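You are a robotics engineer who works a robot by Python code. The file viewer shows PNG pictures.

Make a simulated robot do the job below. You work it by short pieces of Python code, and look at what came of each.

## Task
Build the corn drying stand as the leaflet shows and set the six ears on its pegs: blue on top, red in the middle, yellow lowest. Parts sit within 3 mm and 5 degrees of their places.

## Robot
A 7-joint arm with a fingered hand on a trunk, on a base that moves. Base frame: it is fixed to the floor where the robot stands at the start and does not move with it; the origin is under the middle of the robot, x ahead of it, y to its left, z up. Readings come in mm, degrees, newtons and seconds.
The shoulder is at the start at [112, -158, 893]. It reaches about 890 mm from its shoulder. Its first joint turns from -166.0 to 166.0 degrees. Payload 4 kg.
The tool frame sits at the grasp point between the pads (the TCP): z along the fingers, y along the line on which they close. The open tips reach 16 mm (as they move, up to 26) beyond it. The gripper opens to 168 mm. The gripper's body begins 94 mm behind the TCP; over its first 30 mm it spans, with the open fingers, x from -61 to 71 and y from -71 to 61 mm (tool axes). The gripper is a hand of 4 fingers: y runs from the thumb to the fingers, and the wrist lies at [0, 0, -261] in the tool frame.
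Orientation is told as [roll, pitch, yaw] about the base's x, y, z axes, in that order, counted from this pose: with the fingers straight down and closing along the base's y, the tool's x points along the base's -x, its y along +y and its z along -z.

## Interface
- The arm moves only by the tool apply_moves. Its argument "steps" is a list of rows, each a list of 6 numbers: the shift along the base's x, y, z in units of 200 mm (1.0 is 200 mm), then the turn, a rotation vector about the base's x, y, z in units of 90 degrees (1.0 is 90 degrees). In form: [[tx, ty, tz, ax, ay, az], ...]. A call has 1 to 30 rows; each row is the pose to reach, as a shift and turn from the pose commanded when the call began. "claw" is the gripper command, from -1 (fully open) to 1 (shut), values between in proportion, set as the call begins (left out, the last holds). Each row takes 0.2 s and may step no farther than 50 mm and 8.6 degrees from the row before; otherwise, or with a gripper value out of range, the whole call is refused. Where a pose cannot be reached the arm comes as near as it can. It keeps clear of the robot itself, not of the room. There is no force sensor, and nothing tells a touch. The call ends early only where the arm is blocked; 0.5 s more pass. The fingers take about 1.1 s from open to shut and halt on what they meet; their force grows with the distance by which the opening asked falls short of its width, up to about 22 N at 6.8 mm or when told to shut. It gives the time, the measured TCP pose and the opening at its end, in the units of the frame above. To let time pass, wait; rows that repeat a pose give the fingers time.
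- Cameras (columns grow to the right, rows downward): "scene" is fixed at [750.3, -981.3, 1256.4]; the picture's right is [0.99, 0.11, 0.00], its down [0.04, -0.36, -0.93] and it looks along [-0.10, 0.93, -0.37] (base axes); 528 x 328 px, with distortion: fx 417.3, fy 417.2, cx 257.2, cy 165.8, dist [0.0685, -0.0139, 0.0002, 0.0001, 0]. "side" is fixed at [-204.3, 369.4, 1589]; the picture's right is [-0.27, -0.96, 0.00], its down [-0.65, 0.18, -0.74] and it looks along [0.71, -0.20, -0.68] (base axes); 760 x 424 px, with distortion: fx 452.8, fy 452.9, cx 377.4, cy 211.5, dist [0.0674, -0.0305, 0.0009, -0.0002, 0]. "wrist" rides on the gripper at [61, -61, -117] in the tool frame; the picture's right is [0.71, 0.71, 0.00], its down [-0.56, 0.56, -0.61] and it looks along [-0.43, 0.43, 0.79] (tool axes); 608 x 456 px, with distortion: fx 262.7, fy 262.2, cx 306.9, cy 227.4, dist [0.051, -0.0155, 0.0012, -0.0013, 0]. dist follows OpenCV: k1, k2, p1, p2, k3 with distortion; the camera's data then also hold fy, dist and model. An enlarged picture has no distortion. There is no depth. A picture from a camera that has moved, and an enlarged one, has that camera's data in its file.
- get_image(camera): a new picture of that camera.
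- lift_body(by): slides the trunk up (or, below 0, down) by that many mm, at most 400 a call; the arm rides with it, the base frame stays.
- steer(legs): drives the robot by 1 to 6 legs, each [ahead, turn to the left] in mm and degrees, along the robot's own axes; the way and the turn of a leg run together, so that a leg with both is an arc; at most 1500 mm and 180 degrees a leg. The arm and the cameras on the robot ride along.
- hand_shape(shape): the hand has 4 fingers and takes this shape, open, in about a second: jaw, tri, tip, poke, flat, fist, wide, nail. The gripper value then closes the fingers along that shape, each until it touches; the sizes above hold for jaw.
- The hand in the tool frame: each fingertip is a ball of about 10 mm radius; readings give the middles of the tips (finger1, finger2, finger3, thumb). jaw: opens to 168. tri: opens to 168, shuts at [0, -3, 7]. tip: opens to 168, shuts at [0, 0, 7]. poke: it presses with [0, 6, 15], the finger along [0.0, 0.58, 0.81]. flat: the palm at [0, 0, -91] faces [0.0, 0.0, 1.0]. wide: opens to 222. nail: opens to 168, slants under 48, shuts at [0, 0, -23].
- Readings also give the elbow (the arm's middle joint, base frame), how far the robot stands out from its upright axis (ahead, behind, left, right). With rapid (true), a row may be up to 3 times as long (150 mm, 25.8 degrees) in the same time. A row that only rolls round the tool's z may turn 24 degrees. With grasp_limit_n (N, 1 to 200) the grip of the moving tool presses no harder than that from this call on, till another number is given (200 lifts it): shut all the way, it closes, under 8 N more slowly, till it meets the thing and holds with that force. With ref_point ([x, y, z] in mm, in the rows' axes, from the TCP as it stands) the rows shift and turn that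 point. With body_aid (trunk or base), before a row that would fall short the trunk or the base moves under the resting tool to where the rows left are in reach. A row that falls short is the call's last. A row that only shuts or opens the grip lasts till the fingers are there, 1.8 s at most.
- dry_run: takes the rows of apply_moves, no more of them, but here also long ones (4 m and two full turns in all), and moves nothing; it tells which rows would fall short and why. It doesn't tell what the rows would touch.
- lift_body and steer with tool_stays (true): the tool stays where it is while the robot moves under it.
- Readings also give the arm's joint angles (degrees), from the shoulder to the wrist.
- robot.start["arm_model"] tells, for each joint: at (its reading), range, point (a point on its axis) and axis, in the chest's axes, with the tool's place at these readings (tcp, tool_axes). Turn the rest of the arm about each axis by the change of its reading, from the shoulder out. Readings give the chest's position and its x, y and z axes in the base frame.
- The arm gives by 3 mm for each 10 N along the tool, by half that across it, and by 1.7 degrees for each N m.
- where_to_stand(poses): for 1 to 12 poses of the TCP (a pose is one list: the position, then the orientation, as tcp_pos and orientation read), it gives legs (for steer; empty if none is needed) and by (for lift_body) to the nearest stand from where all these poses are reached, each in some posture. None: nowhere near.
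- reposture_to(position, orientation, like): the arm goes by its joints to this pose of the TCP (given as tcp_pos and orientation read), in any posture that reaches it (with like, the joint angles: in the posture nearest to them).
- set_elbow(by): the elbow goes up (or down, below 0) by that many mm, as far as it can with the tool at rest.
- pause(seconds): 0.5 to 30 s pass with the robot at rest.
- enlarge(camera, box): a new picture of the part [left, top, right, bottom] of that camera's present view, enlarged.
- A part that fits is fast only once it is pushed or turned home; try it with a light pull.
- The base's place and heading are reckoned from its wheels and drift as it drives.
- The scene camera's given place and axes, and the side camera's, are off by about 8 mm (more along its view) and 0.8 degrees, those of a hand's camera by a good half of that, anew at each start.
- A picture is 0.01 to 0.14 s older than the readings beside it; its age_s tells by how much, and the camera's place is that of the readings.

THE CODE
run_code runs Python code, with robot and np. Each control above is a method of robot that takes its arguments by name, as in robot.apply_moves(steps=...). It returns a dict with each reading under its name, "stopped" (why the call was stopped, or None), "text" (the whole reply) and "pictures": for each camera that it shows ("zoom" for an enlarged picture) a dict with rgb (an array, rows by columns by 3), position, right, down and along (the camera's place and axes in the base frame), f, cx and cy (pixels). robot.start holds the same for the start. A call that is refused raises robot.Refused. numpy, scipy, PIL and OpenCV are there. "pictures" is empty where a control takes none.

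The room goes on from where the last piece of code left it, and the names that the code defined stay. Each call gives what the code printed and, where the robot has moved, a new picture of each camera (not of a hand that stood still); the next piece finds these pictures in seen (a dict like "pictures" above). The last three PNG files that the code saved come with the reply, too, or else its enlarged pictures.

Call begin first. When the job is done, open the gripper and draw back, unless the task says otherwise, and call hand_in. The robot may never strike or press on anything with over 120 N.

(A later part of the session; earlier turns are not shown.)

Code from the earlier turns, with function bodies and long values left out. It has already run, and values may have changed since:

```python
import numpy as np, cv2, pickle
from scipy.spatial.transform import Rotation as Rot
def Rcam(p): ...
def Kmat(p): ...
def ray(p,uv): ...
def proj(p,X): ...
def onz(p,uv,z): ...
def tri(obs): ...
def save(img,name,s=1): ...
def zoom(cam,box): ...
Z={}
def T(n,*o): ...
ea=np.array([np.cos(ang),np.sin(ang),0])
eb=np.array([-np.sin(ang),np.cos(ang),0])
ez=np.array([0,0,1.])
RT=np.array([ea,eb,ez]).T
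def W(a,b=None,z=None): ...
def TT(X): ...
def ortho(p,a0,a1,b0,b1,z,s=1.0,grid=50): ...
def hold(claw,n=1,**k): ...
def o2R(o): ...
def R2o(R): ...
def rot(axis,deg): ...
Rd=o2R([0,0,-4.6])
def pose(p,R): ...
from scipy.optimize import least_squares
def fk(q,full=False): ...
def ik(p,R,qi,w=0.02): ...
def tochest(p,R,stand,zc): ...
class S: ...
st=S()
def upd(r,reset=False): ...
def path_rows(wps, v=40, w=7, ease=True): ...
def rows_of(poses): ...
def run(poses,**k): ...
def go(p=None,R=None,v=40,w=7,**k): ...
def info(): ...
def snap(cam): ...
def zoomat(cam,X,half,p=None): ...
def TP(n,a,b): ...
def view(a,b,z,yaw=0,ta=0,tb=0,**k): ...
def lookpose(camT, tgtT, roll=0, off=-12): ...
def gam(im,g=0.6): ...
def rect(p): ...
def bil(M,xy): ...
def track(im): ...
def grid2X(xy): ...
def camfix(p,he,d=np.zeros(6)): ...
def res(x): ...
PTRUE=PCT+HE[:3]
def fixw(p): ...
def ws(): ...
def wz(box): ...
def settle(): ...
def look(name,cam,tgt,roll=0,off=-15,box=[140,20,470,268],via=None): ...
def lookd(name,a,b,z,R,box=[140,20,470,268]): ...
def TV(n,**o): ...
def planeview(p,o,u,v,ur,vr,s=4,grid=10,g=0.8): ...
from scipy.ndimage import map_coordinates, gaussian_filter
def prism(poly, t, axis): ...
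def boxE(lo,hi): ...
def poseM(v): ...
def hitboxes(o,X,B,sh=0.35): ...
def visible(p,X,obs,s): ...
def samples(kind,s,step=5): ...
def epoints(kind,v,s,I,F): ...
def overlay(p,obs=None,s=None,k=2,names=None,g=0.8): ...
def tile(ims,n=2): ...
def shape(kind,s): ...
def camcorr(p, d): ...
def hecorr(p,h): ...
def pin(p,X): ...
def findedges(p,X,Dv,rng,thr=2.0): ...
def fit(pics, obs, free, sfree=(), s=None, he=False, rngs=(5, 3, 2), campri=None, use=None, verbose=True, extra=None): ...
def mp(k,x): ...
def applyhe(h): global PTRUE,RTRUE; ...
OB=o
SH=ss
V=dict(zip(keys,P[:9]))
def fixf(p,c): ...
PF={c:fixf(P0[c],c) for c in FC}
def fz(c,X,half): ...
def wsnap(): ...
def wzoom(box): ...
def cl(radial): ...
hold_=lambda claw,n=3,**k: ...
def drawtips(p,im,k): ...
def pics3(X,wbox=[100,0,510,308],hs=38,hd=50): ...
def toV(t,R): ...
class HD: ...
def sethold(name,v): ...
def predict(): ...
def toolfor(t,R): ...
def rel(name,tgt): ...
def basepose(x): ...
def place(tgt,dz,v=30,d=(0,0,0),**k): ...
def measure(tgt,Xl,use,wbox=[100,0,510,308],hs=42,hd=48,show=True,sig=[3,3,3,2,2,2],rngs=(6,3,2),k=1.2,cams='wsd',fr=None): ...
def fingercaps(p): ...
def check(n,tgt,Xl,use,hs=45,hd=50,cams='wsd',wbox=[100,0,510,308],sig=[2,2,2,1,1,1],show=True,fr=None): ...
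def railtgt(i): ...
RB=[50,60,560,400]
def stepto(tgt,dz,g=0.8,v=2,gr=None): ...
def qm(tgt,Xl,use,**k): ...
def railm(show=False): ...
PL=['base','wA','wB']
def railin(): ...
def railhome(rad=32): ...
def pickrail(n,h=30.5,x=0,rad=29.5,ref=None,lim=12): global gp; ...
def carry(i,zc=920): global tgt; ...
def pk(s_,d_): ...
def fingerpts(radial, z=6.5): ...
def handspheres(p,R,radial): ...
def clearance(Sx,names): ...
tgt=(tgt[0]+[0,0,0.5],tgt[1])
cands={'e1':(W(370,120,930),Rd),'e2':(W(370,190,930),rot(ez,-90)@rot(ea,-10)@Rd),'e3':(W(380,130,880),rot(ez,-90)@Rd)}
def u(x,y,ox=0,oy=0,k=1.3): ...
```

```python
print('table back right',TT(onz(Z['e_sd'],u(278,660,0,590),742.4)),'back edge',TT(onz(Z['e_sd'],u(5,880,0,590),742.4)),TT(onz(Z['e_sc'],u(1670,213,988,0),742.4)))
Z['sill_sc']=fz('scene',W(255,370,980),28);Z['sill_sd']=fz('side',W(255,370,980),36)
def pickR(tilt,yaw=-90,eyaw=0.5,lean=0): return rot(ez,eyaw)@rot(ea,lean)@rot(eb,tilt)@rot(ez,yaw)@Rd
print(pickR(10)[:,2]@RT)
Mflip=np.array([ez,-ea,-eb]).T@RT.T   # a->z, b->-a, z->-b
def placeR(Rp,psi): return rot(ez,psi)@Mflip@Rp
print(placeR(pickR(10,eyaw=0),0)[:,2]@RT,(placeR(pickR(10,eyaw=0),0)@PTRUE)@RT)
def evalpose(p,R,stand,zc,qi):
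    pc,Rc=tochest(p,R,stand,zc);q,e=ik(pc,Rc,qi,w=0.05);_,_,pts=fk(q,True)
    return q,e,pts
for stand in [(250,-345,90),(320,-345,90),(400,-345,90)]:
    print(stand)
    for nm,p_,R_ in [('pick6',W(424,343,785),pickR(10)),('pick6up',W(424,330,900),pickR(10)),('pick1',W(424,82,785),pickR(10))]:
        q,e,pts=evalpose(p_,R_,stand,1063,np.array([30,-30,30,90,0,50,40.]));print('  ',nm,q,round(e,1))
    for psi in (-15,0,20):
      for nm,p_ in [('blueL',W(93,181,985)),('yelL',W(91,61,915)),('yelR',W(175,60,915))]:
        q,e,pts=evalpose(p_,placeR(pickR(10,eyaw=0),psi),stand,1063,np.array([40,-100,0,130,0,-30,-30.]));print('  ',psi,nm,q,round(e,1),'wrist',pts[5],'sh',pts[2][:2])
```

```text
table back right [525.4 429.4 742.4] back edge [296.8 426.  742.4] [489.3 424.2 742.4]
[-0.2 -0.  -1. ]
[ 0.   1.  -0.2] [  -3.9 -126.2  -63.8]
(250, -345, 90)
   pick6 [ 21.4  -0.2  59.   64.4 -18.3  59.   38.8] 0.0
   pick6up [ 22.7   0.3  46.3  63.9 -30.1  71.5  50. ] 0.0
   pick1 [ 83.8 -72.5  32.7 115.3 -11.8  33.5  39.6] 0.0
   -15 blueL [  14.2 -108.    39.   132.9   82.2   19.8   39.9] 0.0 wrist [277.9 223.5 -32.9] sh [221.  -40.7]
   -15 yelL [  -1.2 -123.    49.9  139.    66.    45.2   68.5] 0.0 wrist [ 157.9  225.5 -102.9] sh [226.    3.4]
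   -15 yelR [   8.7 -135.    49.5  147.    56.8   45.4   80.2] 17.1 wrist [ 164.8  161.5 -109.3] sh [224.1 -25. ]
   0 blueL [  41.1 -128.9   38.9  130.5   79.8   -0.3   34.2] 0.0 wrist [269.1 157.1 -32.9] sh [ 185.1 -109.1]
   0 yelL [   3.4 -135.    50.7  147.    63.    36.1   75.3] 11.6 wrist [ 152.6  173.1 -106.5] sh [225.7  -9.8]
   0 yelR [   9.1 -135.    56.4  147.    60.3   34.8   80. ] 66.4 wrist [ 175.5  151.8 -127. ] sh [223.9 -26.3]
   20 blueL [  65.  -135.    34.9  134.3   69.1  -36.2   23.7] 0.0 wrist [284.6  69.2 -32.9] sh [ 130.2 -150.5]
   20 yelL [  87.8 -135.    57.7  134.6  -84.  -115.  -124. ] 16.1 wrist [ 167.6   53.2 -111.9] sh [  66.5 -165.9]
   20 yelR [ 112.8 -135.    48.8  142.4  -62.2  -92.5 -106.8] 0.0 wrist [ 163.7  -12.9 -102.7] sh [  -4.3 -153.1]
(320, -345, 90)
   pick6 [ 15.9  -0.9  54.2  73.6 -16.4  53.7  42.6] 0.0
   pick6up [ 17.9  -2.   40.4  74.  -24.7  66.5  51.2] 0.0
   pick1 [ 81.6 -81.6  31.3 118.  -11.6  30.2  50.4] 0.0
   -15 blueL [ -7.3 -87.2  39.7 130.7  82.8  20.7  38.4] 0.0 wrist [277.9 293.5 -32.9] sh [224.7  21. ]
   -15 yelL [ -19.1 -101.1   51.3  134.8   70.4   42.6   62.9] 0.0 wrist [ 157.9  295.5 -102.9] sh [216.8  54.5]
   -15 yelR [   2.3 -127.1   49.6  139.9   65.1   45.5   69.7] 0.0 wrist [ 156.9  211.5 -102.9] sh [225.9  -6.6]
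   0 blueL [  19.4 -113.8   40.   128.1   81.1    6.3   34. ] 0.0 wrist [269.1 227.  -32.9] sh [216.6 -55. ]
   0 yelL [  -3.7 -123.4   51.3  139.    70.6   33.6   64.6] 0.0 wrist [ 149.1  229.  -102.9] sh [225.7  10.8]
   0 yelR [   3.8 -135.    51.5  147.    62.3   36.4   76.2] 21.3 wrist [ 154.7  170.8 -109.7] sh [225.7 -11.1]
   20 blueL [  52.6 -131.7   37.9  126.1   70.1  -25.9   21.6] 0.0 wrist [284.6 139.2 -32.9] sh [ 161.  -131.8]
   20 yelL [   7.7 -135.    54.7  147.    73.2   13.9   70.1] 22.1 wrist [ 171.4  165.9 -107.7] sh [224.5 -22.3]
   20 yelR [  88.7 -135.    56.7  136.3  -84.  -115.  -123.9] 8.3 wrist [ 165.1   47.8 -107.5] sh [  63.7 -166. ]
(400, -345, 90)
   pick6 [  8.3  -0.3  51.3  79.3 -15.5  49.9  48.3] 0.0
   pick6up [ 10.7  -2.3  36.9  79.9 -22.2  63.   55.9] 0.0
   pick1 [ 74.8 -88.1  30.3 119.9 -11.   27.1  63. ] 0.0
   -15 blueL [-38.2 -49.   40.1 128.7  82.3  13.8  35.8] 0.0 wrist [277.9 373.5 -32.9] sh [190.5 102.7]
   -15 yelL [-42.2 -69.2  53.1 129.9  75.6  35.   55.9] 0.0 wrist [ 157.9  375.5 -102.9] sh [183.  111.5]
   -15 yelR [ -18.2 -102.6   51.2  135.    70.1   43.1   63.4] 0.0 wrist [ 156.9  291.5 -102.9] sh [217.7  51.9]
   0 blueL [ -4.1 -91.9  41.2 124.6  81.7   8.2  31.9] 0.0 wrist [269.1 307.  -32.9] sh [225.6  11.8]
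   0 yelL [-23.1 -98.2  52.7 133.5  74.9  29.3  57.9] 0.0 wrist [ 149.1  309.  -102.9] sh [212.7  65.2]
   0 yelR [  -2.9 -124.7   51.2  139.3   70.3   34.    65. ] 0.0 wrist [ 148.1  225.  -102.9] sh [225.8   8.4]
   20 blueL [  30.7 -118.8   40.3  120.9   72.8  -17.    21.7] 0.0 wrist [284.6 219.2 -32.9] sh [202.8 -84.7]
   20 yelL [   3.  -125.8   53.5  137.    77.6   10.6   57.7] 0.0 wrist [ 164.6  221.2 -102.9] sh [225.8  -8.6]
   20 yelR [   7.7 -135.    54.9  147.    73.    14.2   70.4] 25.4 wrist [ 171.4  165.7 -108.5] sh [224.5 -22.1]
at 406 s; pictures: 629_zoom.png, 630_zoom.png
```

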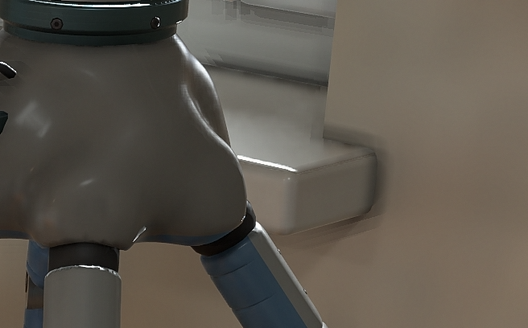

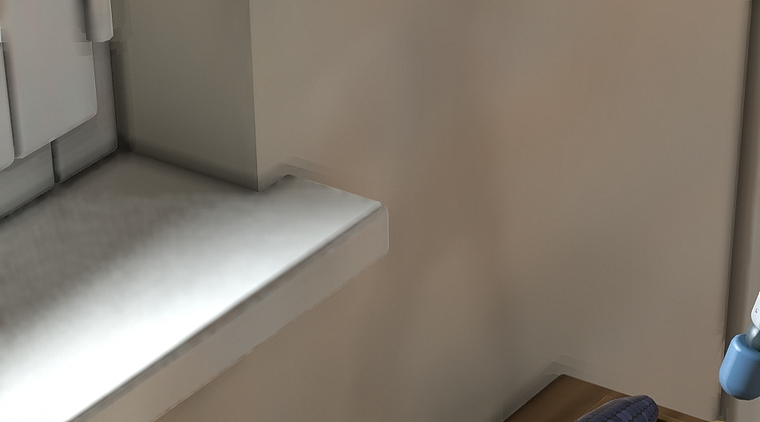

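```python
for a_,b_ in [((296,170),(384,205)),((375,148),(287,175))]:
    X,e=tri([(Z['sill_sc'],a_),(Z['sill_sd'],b_)]);print('sill',TT(X),e)
print('floor seen by side cam',[TT(onz(PF['side'],uv,0))[:2] for uv in [(758,200),(758,300),(758,420),(640,195),(600,160)]])
for stand in [(300,-400,90),(300,-440,90),(300,-500,90)]:
    print(stand)
    for nm,p_,R_ in [('pick6',W(424,343,785),pickR(10)),('pick6up',W(424,330,880),pickR(10)),('pick5',W(424,291,785),pickR(10)),('pick5up',W(424,280,880),pickR(10))]:
        q,e,pts=evalpose(p_,R_,stand,1063,np.array([30,-30,30,90,0,50,40.]));print('  ',nm,q,round(e,1))
    for psi in (0,15):
      for nm,p_ in [('blueL',W(93,181,985)),('blueRup',W(177,181,1050)),('yelL',W(91,61,915)),('yelR',W(175,60,915))]:
        q,e,pts=evalpose(p_,placeR(pickR(10,eyaw=0),psi),stand,1063,np.array([40,-100,0,130,0,-30,-30.]));print('  ',psi,nm,q,round(e,1),'wrist',pts[5],'sh',pts[2][:2])
```

```text
sill [265.7 375.6 977.1] [0.9, 0.9]
sill [262.9 432.9 977.6] [0.4, 0.4]
floor seen by side cam [array([1930.5, -995.6]), array([ 1170.4, -1025.9]), array([  579.2, -1047.2]), array([1630.3, -483.8]), array([1842. , -227.1])]
(300, -400, 90)
   pick6 [ 14.4   3.9  77.   30.  -34.8  73.3  59.6] 0.8
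   pick6up [ 15.2   4.2  61.4  40.9 -43.5  76.6  67.7] 6.5
   pick5 [ 17.5  -0.7  56.   70.1 -17.1  55.6  41.7] 0.0
   pick5up [ 19.2  -1.7  44.2  71.5 -23.5  65.6  48.4] 0.0
   0 blueL [  29.7 -110.7   41.5  120.7   77.7   -5.4   25.9] 0.0 wrist [324.1 207.1 -32.9] sh [204.3 -82.1]
   0 blueRup [  52.  -123.1   26.   125.    71.8  -11.2   12.5] 0.0 wrist [324.1 123.1  32.1] sh [ 162.3 -130.7]
   0 yelL [   9.1 -121.8   52.7  137.6   75.3   20.    59.9] 0.0 wrist [ 204.1  209.  -102.9] sh [223.9 -26.2]
   0 yelR [  22.3 -135.    53.3  147.    71.7   18.    70.2] 8.8 wrist [ 208.3  134.1 -104.9] sh [213.6 -63. ]
   15 blueL [  49.6 -120.5   38.7  121.8   66.9  -27.5   16.7] 0.0 wrist [332.9 140.6 -32.9] sh [ 167.6 -126.4]
   15 blueRup [  65.9 -122.9   19.7  129.2   51.3  -32.5   -2.2] 0.0 wrist [332.9  56.6  32.2] sh [ 127.7 -151.6]
   15 yelL [  26.  -135.    54.5  142.6   79.3    0.9   62.6] 0.0 wrist [ 212.9  142.5 -102.9] sh [209.3 -72.7]
   15 yelR [  39.1 -135.    59.1  147.    84.   -11.3   69.6] 39.2 wrist [ 244.6   81.3 -108.8] sh [ 188.9 -104.7]
(300, -440, 90)
   pick6 [ 13.5   3.   79.1  25.6 -29.8  72.3  57. ] 26.9
   pick6up [ 14.2   3.1  64.6  35.2 -37.5  76.3  64.2] 29.8
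   pick5 [ 15.1   2.1  68.1  47.  -24.2  66.1  49.3] 0.0
   pick5up [ 15.5   4.4  60.5  42.4 -44.8  76.7  68.4] 0.8
   0 blueL [  30.5 -104.1   42.7  115.2   74.3  -11.1   19.9] 0.0 wrist [364.1 207.1 -32.9] sh [203.1 -84.2]
   0 blueRup [  48.3 -112.9   26.7  121.8   67.5  -15.6    8.2] 0.0 wrist [364.1 123.1  32.1] sh [ 170.5 -123.9]
   0 yelL [  14.  -115.7   53.7  133.7   78.4   10.2   54.5] 0.0 wrist [ 244.1  209.  -102.9] sh [221.1 -40. ]
   0 yelR [  38.7 -133.8   54.   137.6   79.2    2.9   57.3] 0.0 wrist [ 243.1  125.  -102.9] sh [ 189.5 -103.8]
   15 blueL [  45.8 -110.2   38.8  119.    61.7  -31.8   10.8] 0.0 wrist [372.9 140.6 -32.9] sh [ 175.8 -118.9]
   15 blueRup [  60.2 -111.2   20.4  126.2   44.8  -34.7   -8.3] 0.0 wrist [372.9  56.6  32.2] sh [ 142.6 -144. ]
   15 yelL [  44.  -134.1   54.6  128.7   80.5  -15.2   45.7] 0.0 wrist [ 252.9  142.6 -102.9] sh [ 179.4 -115.3]
   15 yelR [  45.8 -135.    54.3  147.    84.   -17.7   63.6] 11.7 wrist [252.9  67.8 -93.4] sh [ 175.8 -118.9]
(300, -500, 90)
   pick6 [ 12.3   1.8  81.6  20.8 -23.   69.8  53.2] 67.8
   pick6up [ 12.9   1.6  69.3  27.1 -28.4  75.4  58.7] 66.6
   pick5 [ 13.3   2.8  79.5  24.8 -28.8  72.1  56.4] 32.3
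   pick5up [ 14.    2.8  65.4  33.8 -35.9  76.2  63.3] 35.8
   0 blueL [ 27.6 -91.4  44.2 108.5  68.2 -17.8  11.9] 0.0 wrist [424.1 207.1 -32.9] sh [207.2 -76.8]
   0 blueRup [ 40.7 -96.2  27.8 117.3  60.3 -21.    1.4] 0.0 wrist [424.1 123.1  32.2] sh [ 185.9 -108.2]
   0 yelL [  22.2 -108.7   55.1  123.6   79.9   -3.2   43.1] 0.0 wrist [ 304.1  209.  -102.9] sh [213.7 -62.7]
   0 yelR [  47.8 -125.1   54.8  125.2   79.7  -12.5   42.8] 0.0 wrist [ 303.1  125.  -102.9] sh [ 171.5 -123. ]
   15 blueL [ 37.6 -92.7  38.6 115.5  52.6 -37.    1.5] 0.0 wrist [432.9 140.6 -32.8] sh [ 191.6 -101.2]
   15 blueRup [ 51.9 -93.9  22.3 120.7  33.8 -36.6 -18.2] 0.0 wrist [432.9  56.6  32.2] sh [ 162.4 -130.7]
   15 yelL [  51.9 -126.4   54.8  117.1   74.1  -28.    30.2] 0.0 wrist [ 312.9  142.6 -102.9] sh [ 162.5 -130.6]
   15 yelR [  75.4 -135.    53.1  120.    69.7  -42.5   26. ] 0.0 wrist [ 311.9   58.6 -102.9] sh [ 101.9 -160.6]
at 406 s; pictures: none, as the robot has not moved
```

```python
G=S();G.R=np.eye(3);G.t=np.zeros(3)
def upd(r,reset=False):
    st.r=r;st.p=G.R@np.array(r['tcp_pos'])+G.t;st.R=G.R@o2R(r['orientation'])
    if reset: st.cp=st.p.copy();st.cR=st.R.copy()
    if r.get('stopped'): print('STOPPED:',r['stopped'])
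    return r
def rows_of(poses):
    return [[float(x) for x in np.r_[G.R.T@(p-st.cp)/200,G.R.T@Rot.from_matrix(R@st.cR.T).as_rotvec()/(np.pi/2)]] for p,R in poses]
def wG(p):
    p=dict(p);p['position']=G.R@p['position']+G.t
    for k in('right','down','along'): p[k]=G.R@p[k]
    p['tp']=st.p.copy();p['tR']=st.R.copy();p['tips']=st.r['fingertips'];return p
def wsnap(): return wG(snap('wrist'))
def wzoom(box): return wG(zoom('wrist',box))
def shiftG(Rr,c,d):
    # world correction: x -> c+Rr(x-c)+d
    G.t=c+Rr@(G.t-c)+d;G.R=Rr@G.R
    st.cp=c+Rr@(st.cp-c)+d;st.cR=Rr@st.cR;upd(st.r)
def robotT():
    x,y,h=st.r['robot x, y, heading'];return np.r_[TT(G.R@[x,y,0]+G.t)[:2],h+49.6+np.degrees(np.arctan2(G.R[1,0],G.R[0,0]))]
def drive(legs):
    r=robot.steer(legs=legs);upd(r,True);print('robot',robotT(),r['stands out']);return r
go(W(370,40,1030),Rd,claw=cl(60));go(W(-60,-40,1050),Rd)
print(robotT())
hd=robotT()[2]
drive([[-75,0]]);drive([[0,-hd],[402,0]])
```

```text
[-102.  -375.2   88.5]
robot [-100.8 -453.1   88.8] [412.0, 263.0, 267.0, 267.0]
robot [ 311.3 -440.7    1.6] [412.0, 262.0, 267.0, 267.0]
at 418 s; pictures: scene, wrist, side
```

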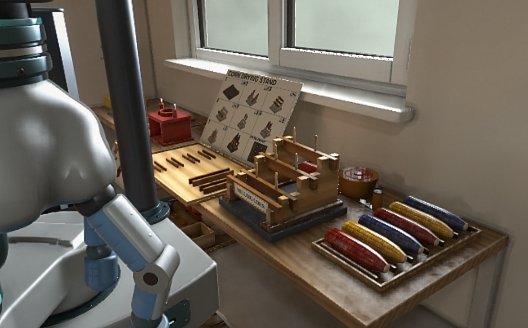

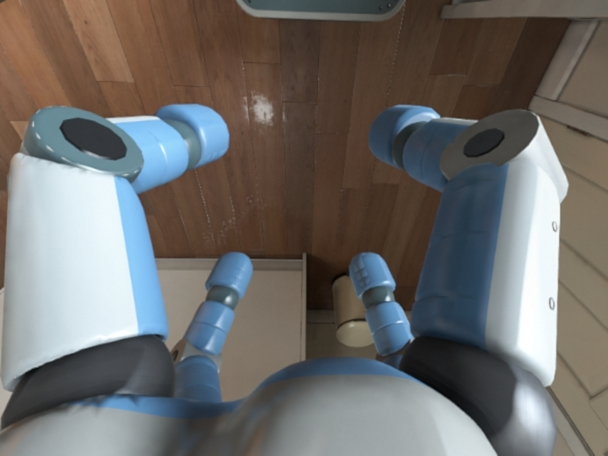

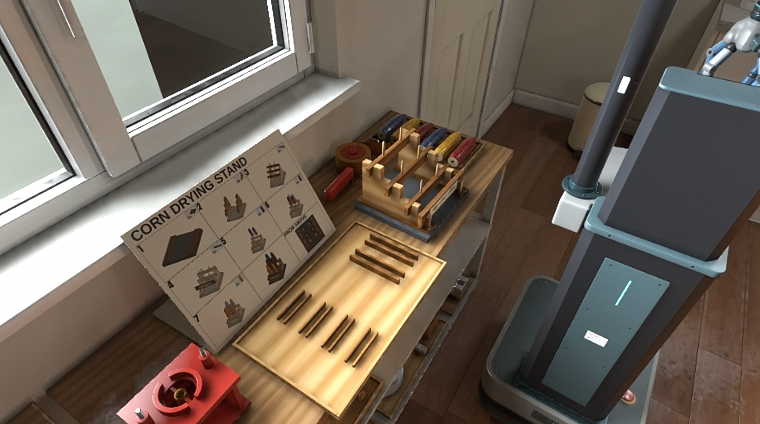

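```python
drive([[0,90-robotT()[2]]])
go(W(135,-10,1020),Rd,claw=-1);settle();info()
a=wz([130,0,490,270]);b=fz('scene',st.p,45)
b['hand']=(st.p,st.R,st.r['fingertips'])
def tipsf(p,im,k):
    q=dict(p);q.update(tp=st.p,tR=st.R,tips=st.r['fingertips']);return drawtips(q,im,k)
save(tile([overlay(a,k=1.5),tipsf(b,overlay(b,k=1.5),1.5)]),'v.png')
```

```text
robot [ 307.9 -440.1   87. ] [413.0, 255.0, 267.0, 267.0]
tcpT [ 135.7  -11.9 1019.4] err [ 0.7 -1.9 -0.6] rot err [ 0.1  0.1 -0.1] w 167.8 q [12.2, -61.3, -3.6, 110.2, -0.5, 73.3, 1.6] chest z 1063.3
at 425 s; pictures: scene, wrist, side, v.png
```

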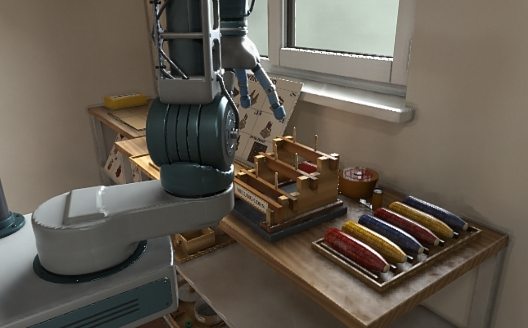

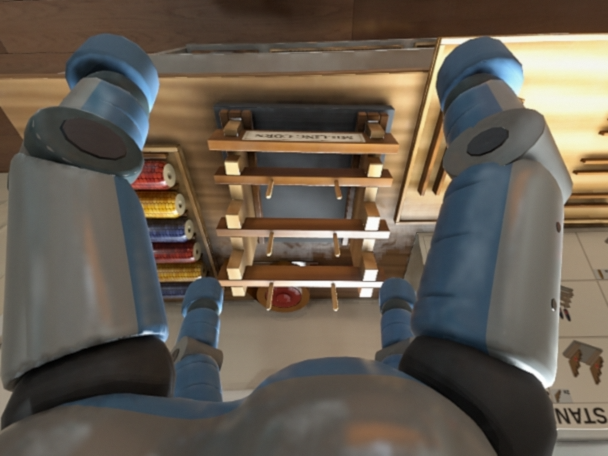

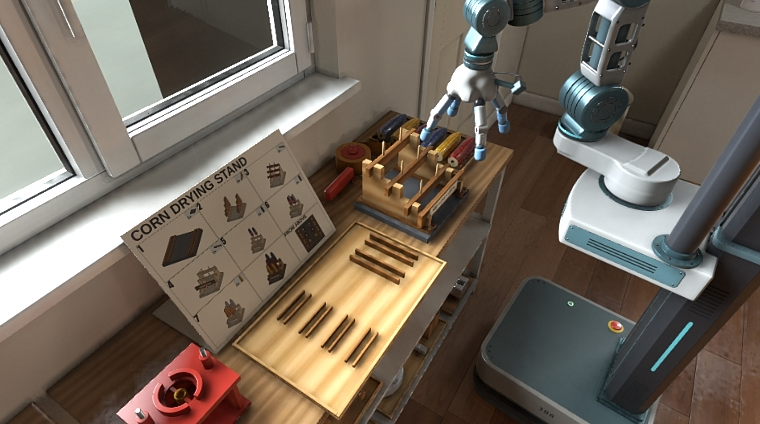

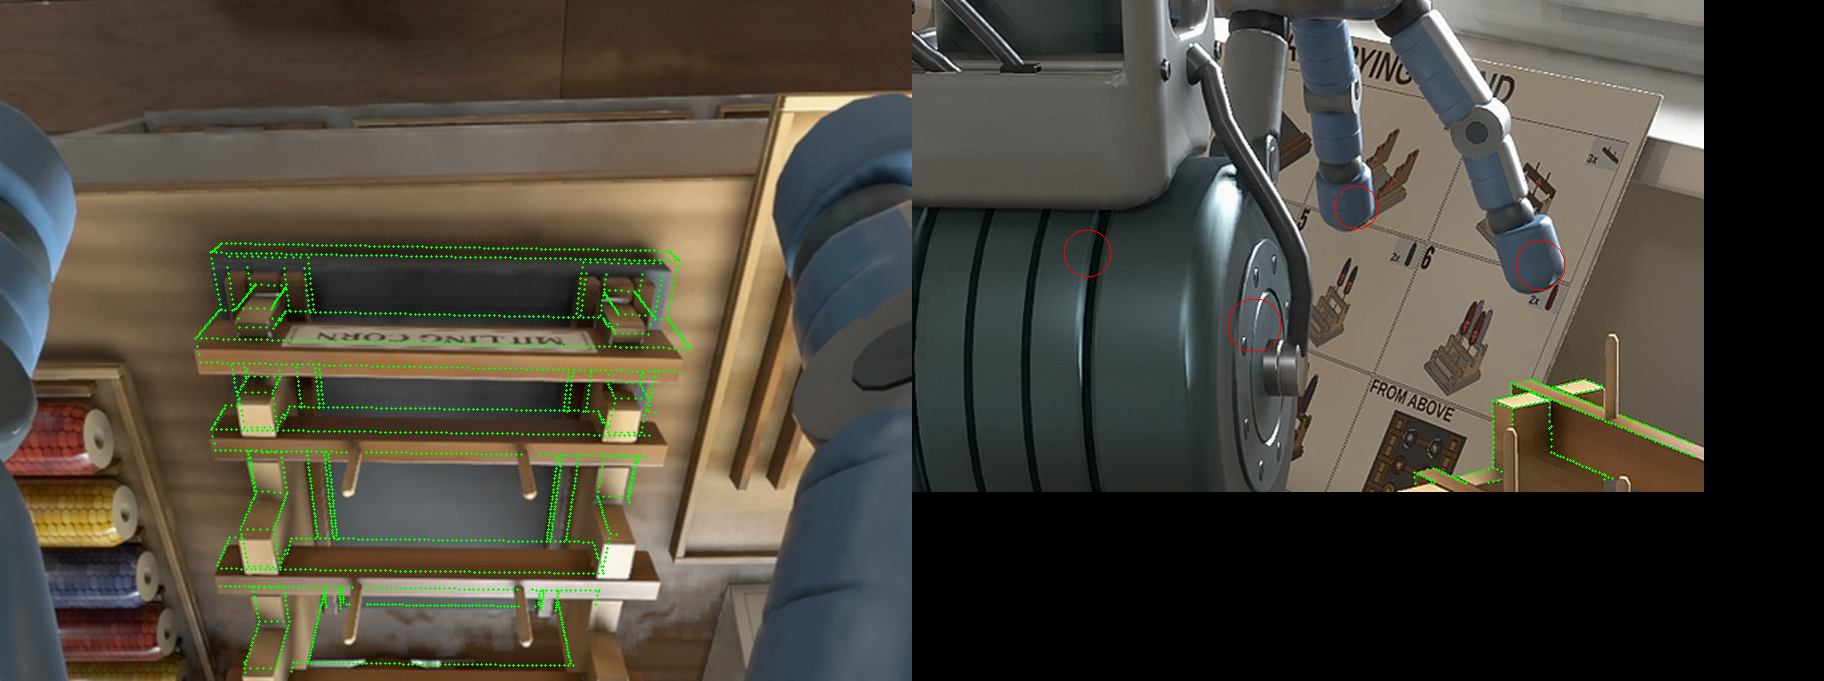

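```python
def reloc(a,span=12,show=False,names=None):
    names=names or [k for k in PL if OB[k][0]!='ear']
    X=[];Dv=[]
    for k in names:
        x,d=epoints(OB[k][0],OB[k][1],SH,*samples(OB[k][0],SH));v=visible(a,x,OB,SH);X.append(x[v]);Dv.append(d[v])
    X=np.vstack(X);Dv=np.vstack(Dv);Dv/=np.linalg.norm(Dv,axis=1,keepdims=True)
    uv=pin(a,X);t=pin(a,X+Dv)-uv;t/=np.linalg.norm(t,axis=1,keepdims=True);n=np.c_[-t[:,1],t[:,0]]
    g=gaussian_filter(gam(a['rgb'],.7).astype(np.float32),(1.2,1.2,0));gy,gx=np.gradient(g,axis=(0,1))
    c=X.mean(0);best=(-1,);H,Wd=g.shape[:2]
    for yaw in np.arange(-1.5,1.6,0.5):
        Xr=(X-c)@rot(ez,yaw).T+c
        for dx in np.arange(-span,span+.1,1):
            for dy in np.arange(-span,span+.1,1):
                q=np.round(pin(a,Xr+[dx,dy,0])).astype(int);q[:,0]=q[:,0].clip(0,Wd-1);q[:,1]=q[:,1].clip(0,H-1)
                s_=np.sqrt(np.abs(gx[q[:,1],q[:,0]]*n[:,:1]+gy[q[:,1],q[:,0]]*n[:,1:]).sum(1)).mean()
                if s_>best[0]: best=(s_,yaw,dx,dy)
    _,yaw,dx,dy=best;Rr=rot(ez,-yaw);tp1=c+Rr@(a['tp']-[dx,dy,0]-c)
    a1=camcorr(a,np.r_[tp1-a['tp'],0,0,-yaw])
    P,o,_,_,C=fit([a1],OB,{},use=names,rngs=(3,2),campri=[3,3,.6,.1,.1,1],verbose=False)
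    d=P[0]['tp']-a['tp'];yw=-yaw+C[0][5];print('reloc n',len(X),best,'shift',d@RT,'yaw',round(yw,2))
    shiftG(rot(ez,yw),a['tp'],d*[1,1,0])
    if show: save(overlay(P[0],k=1.5),'v.png')
    return P[0]
a=wz([150,85,460,317]);a1=reloc(a,show=True)
st.cp=st.cp+RT@np.array([0.3,-0.8,0])
print(robotT())
# ---- ear model: axis = local z, origin = butt centre
EP=np.array([[0,17],[9,21],[97,21],[128,17],[153,8.]])
def earV(a_,b_,z=767.4,yaw=0.5): return toV(W(a_,b_,z),rot(ez,yaw)@RT@rot([0,1,0],90))
_shape1=shape
def shape(kind,s):
    if kind=='ear':
        B=[[[-r,-r,z0],[r,r,z1]] for r,z0,z1 in [(16,0,128),(9,128,153)]]+[[[-20.5,-8,6],[20.5,8,105]],[[-8,-20.5,6],[8,20.5,105]]]
        return np.zeros((0,2,3)),np.array(B,float)
    return _shape1(kind,s)
def earedges(p,t,R,prof,sel=None):
    # returns fixed model points (local s, radius index, angle) for silhouettes and end circles
    o=R.T@(p['position']-t);L=[]
    for s_ in np.r_[3,6,np.arange(13,95,3.5),np.arange(101,126,3.5),np.arange(131,151,3.5)]:
        r=np.interp(s_,prof[:,0],prof[:,1]);m=(np.interp(s_+.1,prof[:,0],prof[:,1])-r)/.1
        D=np.hypot(o[0],o[1]);cc=(r+m*(o[2]-s_))/D
        if abs(cc)<1:
            for sg in(-1,1): L.append((s_,np.arctan2(o[1],o[0])+sg*np.arccos(cc),0,0))
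    for th in np.arange(0,2*np.pi,np.pi/18):
        fac=lambda r,s_,m:(o[0]*np.cos(th)+o[1]*np.sin(th)-r)-m*(o[2]-s_)>0
        if o[2]<0 or fac(prof[0,1],0,4/9): L.append((0,th,1,0))
        if int(round(th/(np.pi/18)))%2==0 and (o[2]>prof[-1,0] or fac(prof[-1,1],153,-.36)): L.append((1e3,th,1,0))
    return np.array(L)
def earpts(L,t,R,prof,out=0):
    s_=np.minimum(L[:,0],prof[-1,0]);r=np.interp(s_,prof[:,0],prof[:,1]);m=(np.interp(s_+.1,prof[:,0],prof[:,1])-r)/.1;c,sn=np.cos(L[:,1]),np.sin(L[:,1])
    X=np.c_[r*c,r*sn,s_];D=np.where(L[:,2:3]>0,np.c_[-sn,c,0*c],np.c_[m*c,m*sn,1+0*c])
    return X@R.T+t,D@R.T
def earvis(p,n,X,obs):
    return visible(p,X,{k:v for k,v in obs.items() if k!=n},SH)
def eardraw(p,im,k,names,obs=None,prof=None):
    obs=obs or OB;prof=EP if prof is None else prof
    for n in names:
        t,R=poseM(obs[n][1]);X,_=earpts(earedges(p,t,R,prof),t,R,prof);X=X[earvis(p,n,X,obs)]
        if len(X)>1:
            for q in (proj(p,X)+.5)*k-.5: cv2.circle(im,(int(round(q[0])),int(round(q[1]))),2,(255,0,255),-1)
    return im
def eov(p,k=1.3,obs=None,ears=None):
    obs=obs or OB
    return eardraw(p,overlay(p,obs,k=k,names=[n for n in obs if obs[n][0]!='ear']),k,ears or [n for n in obs if obs[n][0]=='ear'],obs)
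for i,b_ in enumerate([81.3,133.4,185.3,237.5,289.5,341.8]): OB['e%d'%(i+1)]=['ear',earV(334.2-0.45*i,b_,yaw=0.55)]
OBe={k:v for k,v in OB.items() if v[0]=='ear'}
save(tile([eov(V['e1']),eov(Z['e_sc'],1.6),eov(Z['e_sd0'],obs=OBe)]),'o1.png')
```

```text
reloc n 578 (np.float64(5.634017973905635), np.float64(0.0), np.float64(6.0), np.float64(2.0)) shift [-2.2 -5.6  0.2] yaw 0.03
[ 305.9 -445.6   87. ]
Traceback (most recent call last):
  File "code61", line 68, in <module>
    save(tile([eov(V['e1']),eov(Z['e_sc'],1.6),eov(Z['e_sd0'],obs=OBe)]),'o1.png')
                                               ~~~^^^^^^^^^^^^^^^^^^^^
  File "code61", line 65, in eov
    return eardraw(p,overlay(p,obs,k=k,names=[n for n in obs if obs[n][0]!='ear']),k,ears or [n for n in obs if obs[n][0]=='ear'],obs)
                     ~~~~~~~^^^^^^^^^^^^^^^^^^^^^^^^^^^^^^^^^^^^^^^^^^^^^^^^^^^^^^
  File "code22", line 89, in overlay
    X,_=epoints(kind,v,s,np.array(I),np.array(F));X=X[visible(p,X,obs,s)]
        ~~~~~~~^^^^^^^^^^^^^^^^^^^^^^^^^^^^^^^^^^
  File "code22", line 80, in epoints
    return (E[I,0]+(E[I,1]-E[I,0])*F[:,None])@R.T+t,(E[I,1]-E[I,0])@R.T
            ~^^^^^
IndexError: arrays used as indices must be of integer (or boolean) type
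at 425 s; pictures: v.png
```

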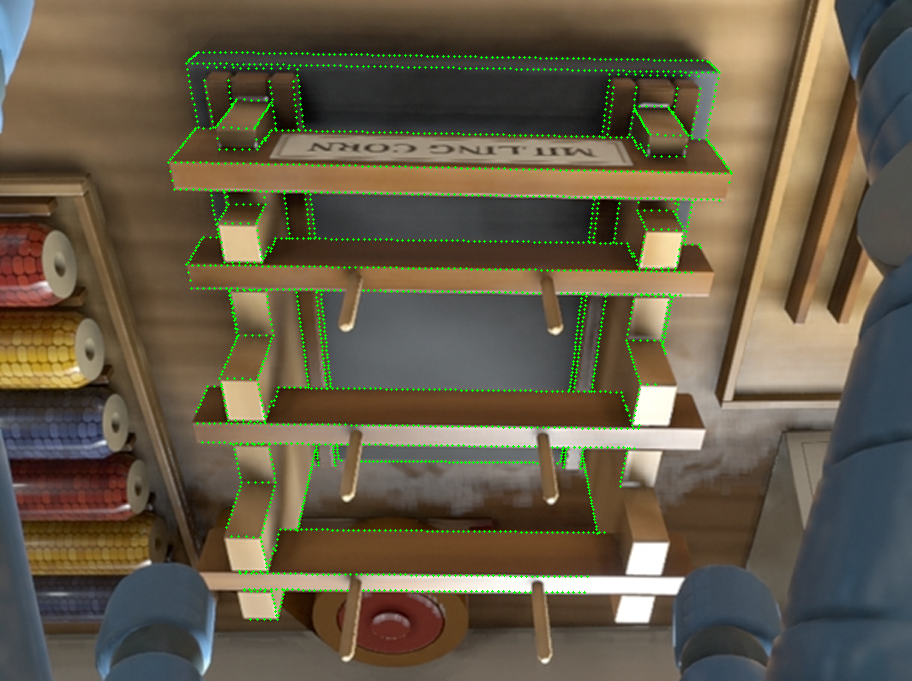

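```python
def eov(p,k=1.3,obs=None,ears=None):
    obs=obs or OB
    return eardraw(p,overlay(p,obs,k=k,names=[n for n in obs if obs[n][0]!='ear']+['-']),k,ears or [n for n in obs if obs[n][0]=='ear'],obs)
def earfind(p,X,Dv,rng):
    if 'sm' not in p: p['sm']=gaussian_filter(gam(p['rgb'],0.8).astype(np.float32),(0.7,0.7,0))
    if 'ch' not in p:
        f=gaussian_filter(p['rgb'].astype(np.float32),(0.7,0.7,0))+6;l=np.log(f);m=l.mean(-1,keepdims=True)
        p['ch']=np.concatenate([(l-m)*150,m*35],-1)
    uv=pin(p,X);t=pin(p,X+Dv/np.linalg.norm(Dv,axis=1,keepdims=True))-uv;tl=np.linalg.norm(t,axis=1);t/=tl[:,None];n=np.c_[-t[:,1],t[:,0]]
    ks=np.arange(-rng-1.5,rng+1.51,0.25);pr=0
    for j in(-4,-2,0,2,4):
        q=uv[:,None]+n[:,None]*ks[None,:,None]+t[:,None]*j*0.8
        pr=pr+np.stack([map_coordinates(p['ch'][...,c],[q[...,1],q[...,0]],order=1,mode='nearest') for c in range(4)],-1)/5
    g=np.linalg.norm(pr[:,8:]-pr[:,:-8],axis=-1);kk=ks[4:-4]
    pk=np.zeros_like(g,bool);pk[:,1:-1]=(g[:,1:-1]>=g[:,:-2])&(g[:,1:-1]>g[:,2:])
    sc_=np.where(pk,g*np.exp(-0.5*(kk/(0.9*rng))**2),0);i=sc_.argmax(1);r_=np.arange(len(i))
    return uv+n*kk[i][:,None],n,(sc_.max(1)>0)&(g[r_,i]>6),np.minimum(1,g[r_,i]/30)
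def earfit(pics,names,sig=(2,2,2,1.5),obs=None,prof=False,rngs=(6,3.5,2.5),verbose=True,camsig=None):
    # sig: world a,b,z shift of the middle (mm), tilt (deg)
    obs={k:[v[0],np.array(v[1])] for k,v in (obs or OB).items()};base={n:poseM(obs[n][1]) for n in names}
    N=len(names);wi=[i for i,p in enumerate(pics) if 'tp' in p and camsig is not None];x=np.zeros(5*N+(9 if prof else 0)+3*len(wi))
    def un(x):
        T_={}
        for i,n in enumerate(names):
            t,R=base[n];y=x[5*i:5*i+5];R2=R@Rot.from_rotvec(np.radians([y[3]*sig[3],y[4]*sig[3],0])).as_matrix()
            T_[n]=(t+R[:,2]*60+RT@(y[:3]*sig[:3])-R2[:,2]*60,R2)
        pf=EP.copy();j=5*N
        if prof: pf[1:,0]+=x[j:j+4]*2;pf[:,1]+=x[j+4:j+9]*0.7;j+=9
        PP=list(pics)
        for i in wi: PP[i]=camcorr(pics[i],np.r_[x[j:j+3]*camsig,0,0,0]);j+=3
        return T_,pf,PP
    for p in pics: earfind(p,np.array([p['position']+p['along']*100]*2),np.array([p['right']]*2),2)
    for rng in rngs:
        T_,pf,PP=un(x);M=[]
        for n in names: obs[n][1]=toV(*T_[n])
        for n in names:
            for i,p in enumerate(PP):
                L=earedges(p,*T_[n],pf);X,D=earpts(L,*T_[n],pf);v=earvis(p,n,X,obs)
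                if v.sum()<3: continue
                u_,nn,ok,w=earfind(p,X[v],D[v],rng);M.append((n,i,L[v][ok],u_[ok],nn[ok],w[ok]))
        def rs(x,split=False):
            T_,pf,PP=un(x);e=[((pin(PP[i],earpts(L,*T_[n],pf)[0])-u_)*nn).sum(1) for n,i,L,u_,nn,w in M]
            if split: return e
            c=max(0.7,rng/4);e=np.concatenate(e);w=np.concatenate([m[5] for m in M])
            return np.r_[np.sign(e)*c*np.sqrt(np.log1p((e/c)**2))*w/1.3,x]
        sol=least_squares(rs,x,max_nfev=15);x=sol.x
    T_,pf,PP=un(x);e=rs(x,True);sd=np.sqrt(np.diag(np.linalg.inv(sol.jac.T@sol.jac)))
    for i,n in enumerate(names):
        obs[n][1]=toV(*T_[n])
        if verbose: print(n,'butt',TT(T_[n][0]).round(2).tolist(),'axis',(T_[n][1][:,2]@RT).round(3).tolist(),'sd',(sd[5*i:5*i+5]*np.r_[sig,sig[3]]).round(2).tolist(),[(m[1],len(a),round(float(np.median(np.abs(a))),2)) for a,m in zip(e,M) if m[0]==n and len(a)])
    return obs,pf,PP
go(W(300,60,1020),Rd)
lookd('e2',410,190,930,rot(ez,-90)@rot(ea,-8)@Rd,box=[120,0,490,278])
lookd('e3',410,200,900,Rd,box=[120,0,490,278])
EN=['e%d'%i for i in range(1,7)]
Z['e_sc2']=fz('scene',W(410,210,765),52);Z['e_sc2']['hand']=(st.p,st.R,st.r['fingertips'])
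o,pf,PP=earfit([V['e1'],V['e2'],V['e3'],Z['e_sc'],Z['e_sd']],EN,sig=(2,2,1,1),prof=True,camsig=.6);print(pf.round(2).tolist())
save(tile([eov(p,1.3*(1.3 if p['rgb'].shape[1]<560 else 1),obs=o) for p in PP[1:]]),'o1.png')
```

```text
e2 tcpT [410.3 191.9 929.8] err [ 0.3  1.9 -0.2] rot err [-0.3  0.1  0.1] w 167.8 q [23.6, -15.3, 30.2, 84.2, -19.5, 66.1, 51.4] chest z 1063.1
e3 tcpT [409.4 201.1 899.6] err [-0.6  1.1 -0.4] rot err [-0.1 -0.1 -0.1] w 167.8 q [34.3, -37.7, 36.0, 80.2, 0.6, 63.9, -45.1] chest z 1063.7
e1 butt [336.36, 83.15, 766.06] axis [1.0, 0.006, 0.002] sd [0.16, 0.1, 0.13, 0.09, 0.13] [(0, 105, 0.39), (1, 59, 0.47), (3, 111, 0.38), (4, 118, 0.3)]
e2 butt [335.26, 135.36, 766.79] axis [1.0, 0.009, 0.003] sd [0.17, 0.1, 0.15, 0.08, 0.15] [(0, 104, 0.71), (1, 105, 0.54), (2, 104, 0.32), (3, 79, 0.58), (4, 105, 0.67)]
e3 butt [335.5, 187.51, 766.38] axis [1.0, 0.007, 0.002] sd [0.17, 0.12, 0.17, 0.1, 0.16] [(0, 101, 0.23), (1, 104, 0.32), (2, 104, 0.32), (3, 76, 0.47), (4, 78, 0.26)]
e4 butt [335.09, 239.49, 765.71] axis [1.0, 0.008, 0.006] sd [0.18, 0.16, 0.21, 0.13, 0.19] [(0, 100, 0.85), (1, 105, 0.21), (2, 103, 0.45), (3, 73, 0.29), (4, 40, 0.43)]
e5 butt [333.77, 291.67, 766.76] axis [1.0, 0.005, 0.005] sd [0.17, 0.17, 0.18, 0.16, 0.17] [(0, 69, 0.85), (1, 51, 0.85), (2, 95, 0.97), (3, 73, 0.38), (4, 78, 0.49)]
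e6 butt [334.21, 343.68, 766.62] axis [1.0, 0.006, 0.0] sd [0.23, 0.18, 0.19, 0.16, 0.16] [(0, 11, 0.5), (2, 57, 0.65), (3, 46, 0.79), (4, 90, 0.25)]
[[0.0, 17.1], [10.12, 21.3], [96.35, 21.25], [126.71, 17.28], [150.24, 8.7]]
at 435 s; pictures: scene, wrist, side, o1.png
```

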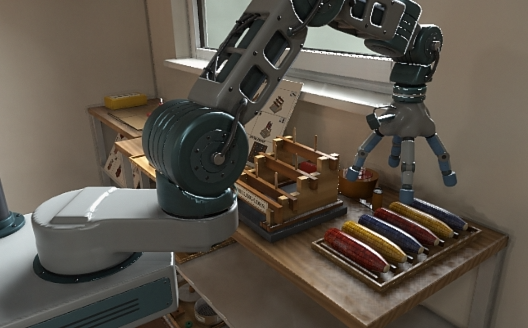

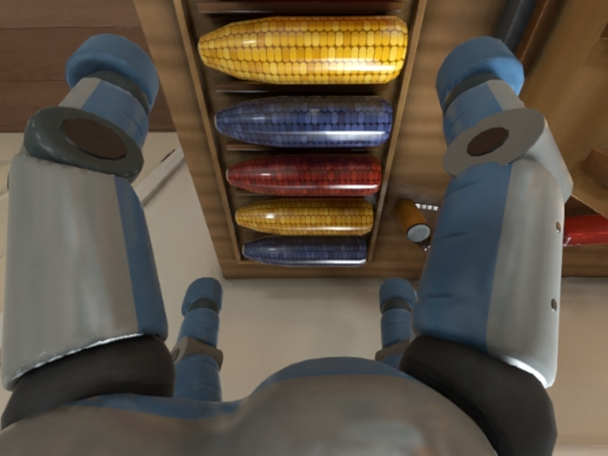

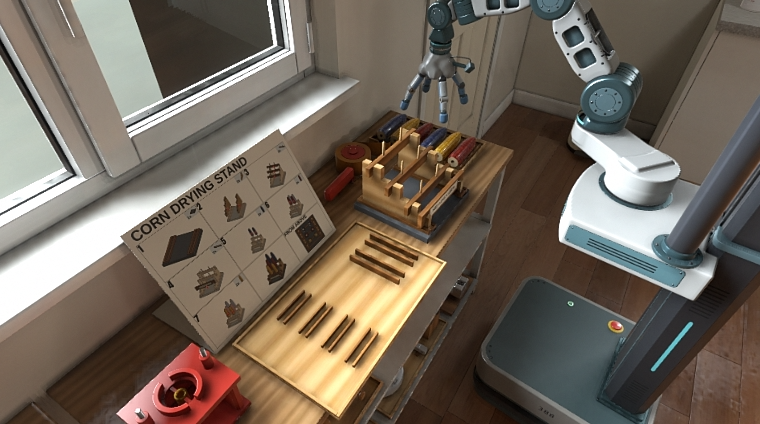

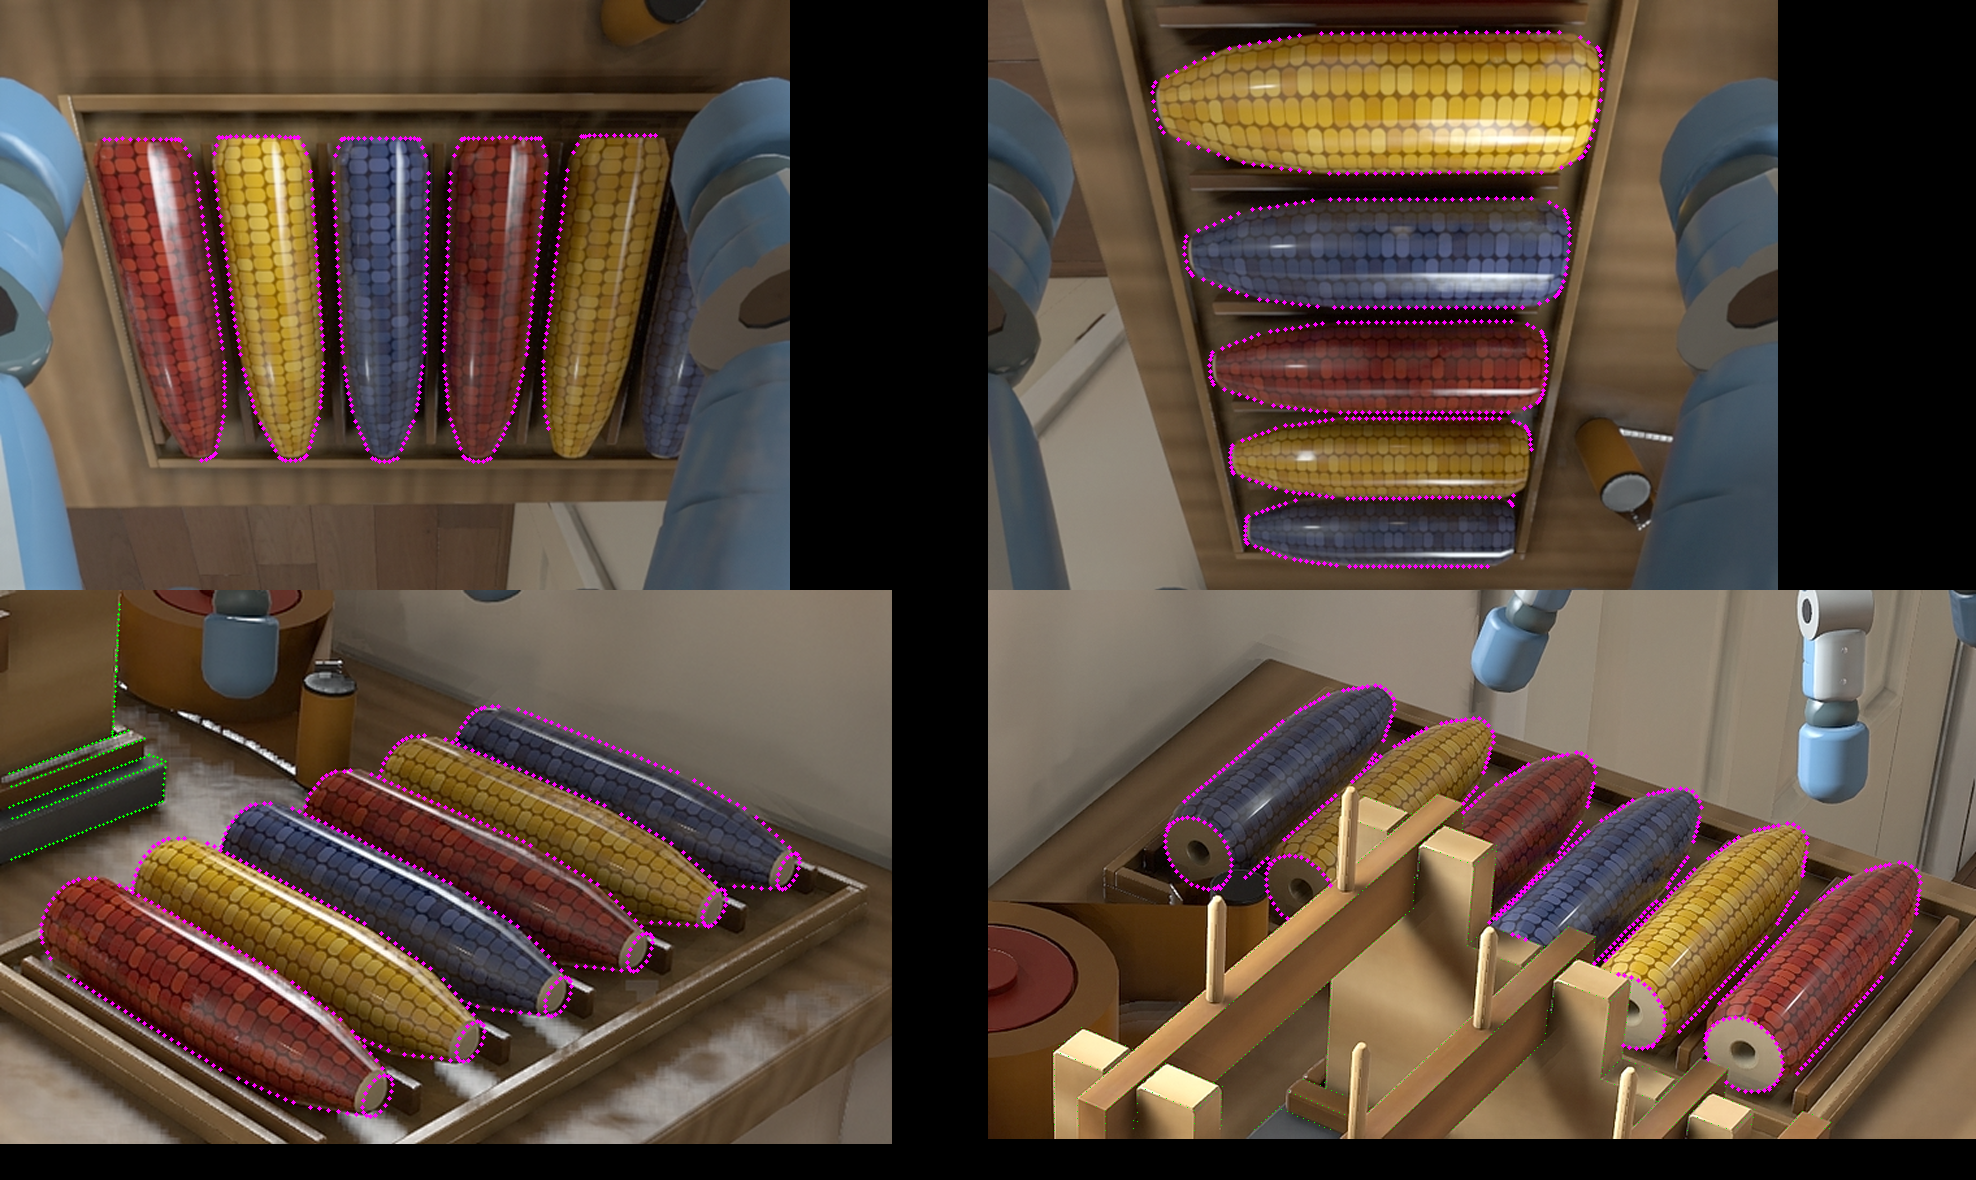

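```python
EP=np.array([[0,17],[10,21.1],[96,21.1],[127,17.2],[150,8.6]])
for i in range(6): OB['e%d'%(i+1)][1]=earV(335.9-0.39*i,83.2+52.08*i,766.5,yaw=0.43)
def earat(n,s_,h,lat=0):
    t,R=poseM(OB[n][1]);ax=R[:,2]*[1,1,0];ax/=np.linalg.norm(ax);return t+ax*s_+np.cross(ez,ax)*lat+[0,0,h]
def earyaw(n): a=poseM(OB[n][1])[1][:,2]@RT;return np.degrees(np.arctan2(a[1],a[0]))
def tipsrel(n,p=None):
    t,R=poseM(OB[n][1]);ax=R[:,2];lt=np.cross(ez,ax);lt/=np.linalg.norm(lt)
    tp,tR=(p['tp'],p['tR']) if p else (st.p,st.R)
    return np.array([[(X-t)@ax,(X-t)@lt,(X-t)@np.cross(ax,lt)] for X in [tp+tR@np.array(x) for x in st.r['fingertips']]])
def earlook(names,sig=(1,2.5,.5,1.2),wbox=[130,20,480,282],extra=True,fitcam=None):
    X=earat(names[len(names)//2],80,5)
    a=wz(wbox);b=fz('scene',X,30);b['hand']=(st.p,st.R,st.r['fingertips'])
    o,_,PP=earfit([a,b],names,sig=sig,camsig=0.6)
    for n in names: OB[n]=o[n]
    save(tile([drawtips(PP[0],eov(PP[0],1.4),1.4),eov(PP[1],1.9)]),'v.png');return PP
n='e3';Rg=pickR(8,eyaw=earyaw(n))
go(earat(n,98,110),Rg,claw=cl(26.3*2**.5));settle()
go(earat(n,98,30),v=15);settle();info()
PP=earlook(['e2','e3','e4']);print(tipsrel(n,PP[0]),(PP[0]['tp']-st.cp)@RT)
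```

```text
tcpT [431.7 188.1 797.1] err [-1.4  0.   0.6] rot err [-0.1  0.2  0.2] w 54.3 q [27.7, -19.1, 44.4, 89.1, -11.9, 47.8, 41.5] chest z 1063.1
e2 butt [336.43, 135.2, 766.41] axis [1.0, 0.005, 0.0] sd [0.32, 0.31, 0.24, 0.17, 0.17] [(0, 32, 0.32), (1, 68, 0.66)]
e3 butt [335.91, 187.0, 766.13] axis [1.0, 0.008, 0.001] sd [0.26, 0.31, 0.23, 0.11, 0.14] [(0, 57, 0.37), (1, 55, 0.38)]
e4 butt [335.39, 238.95, 766.37] axis [1.0, 0.008, 0.0] sd [0.31, 0.33, 0.26, 0.18, 0.22] [(0, 32, 0.14), (1, 34, 0.54)]
[[ 68.6  27.7  27.7]
 [120.2  27.8  20.5]
 [119.9 -24.4  20.7]
 [ 68.8 -24.3  27.9]] [-1.5  1.1  0.8]
at 441 s; pictures: scene, wrist, side
```

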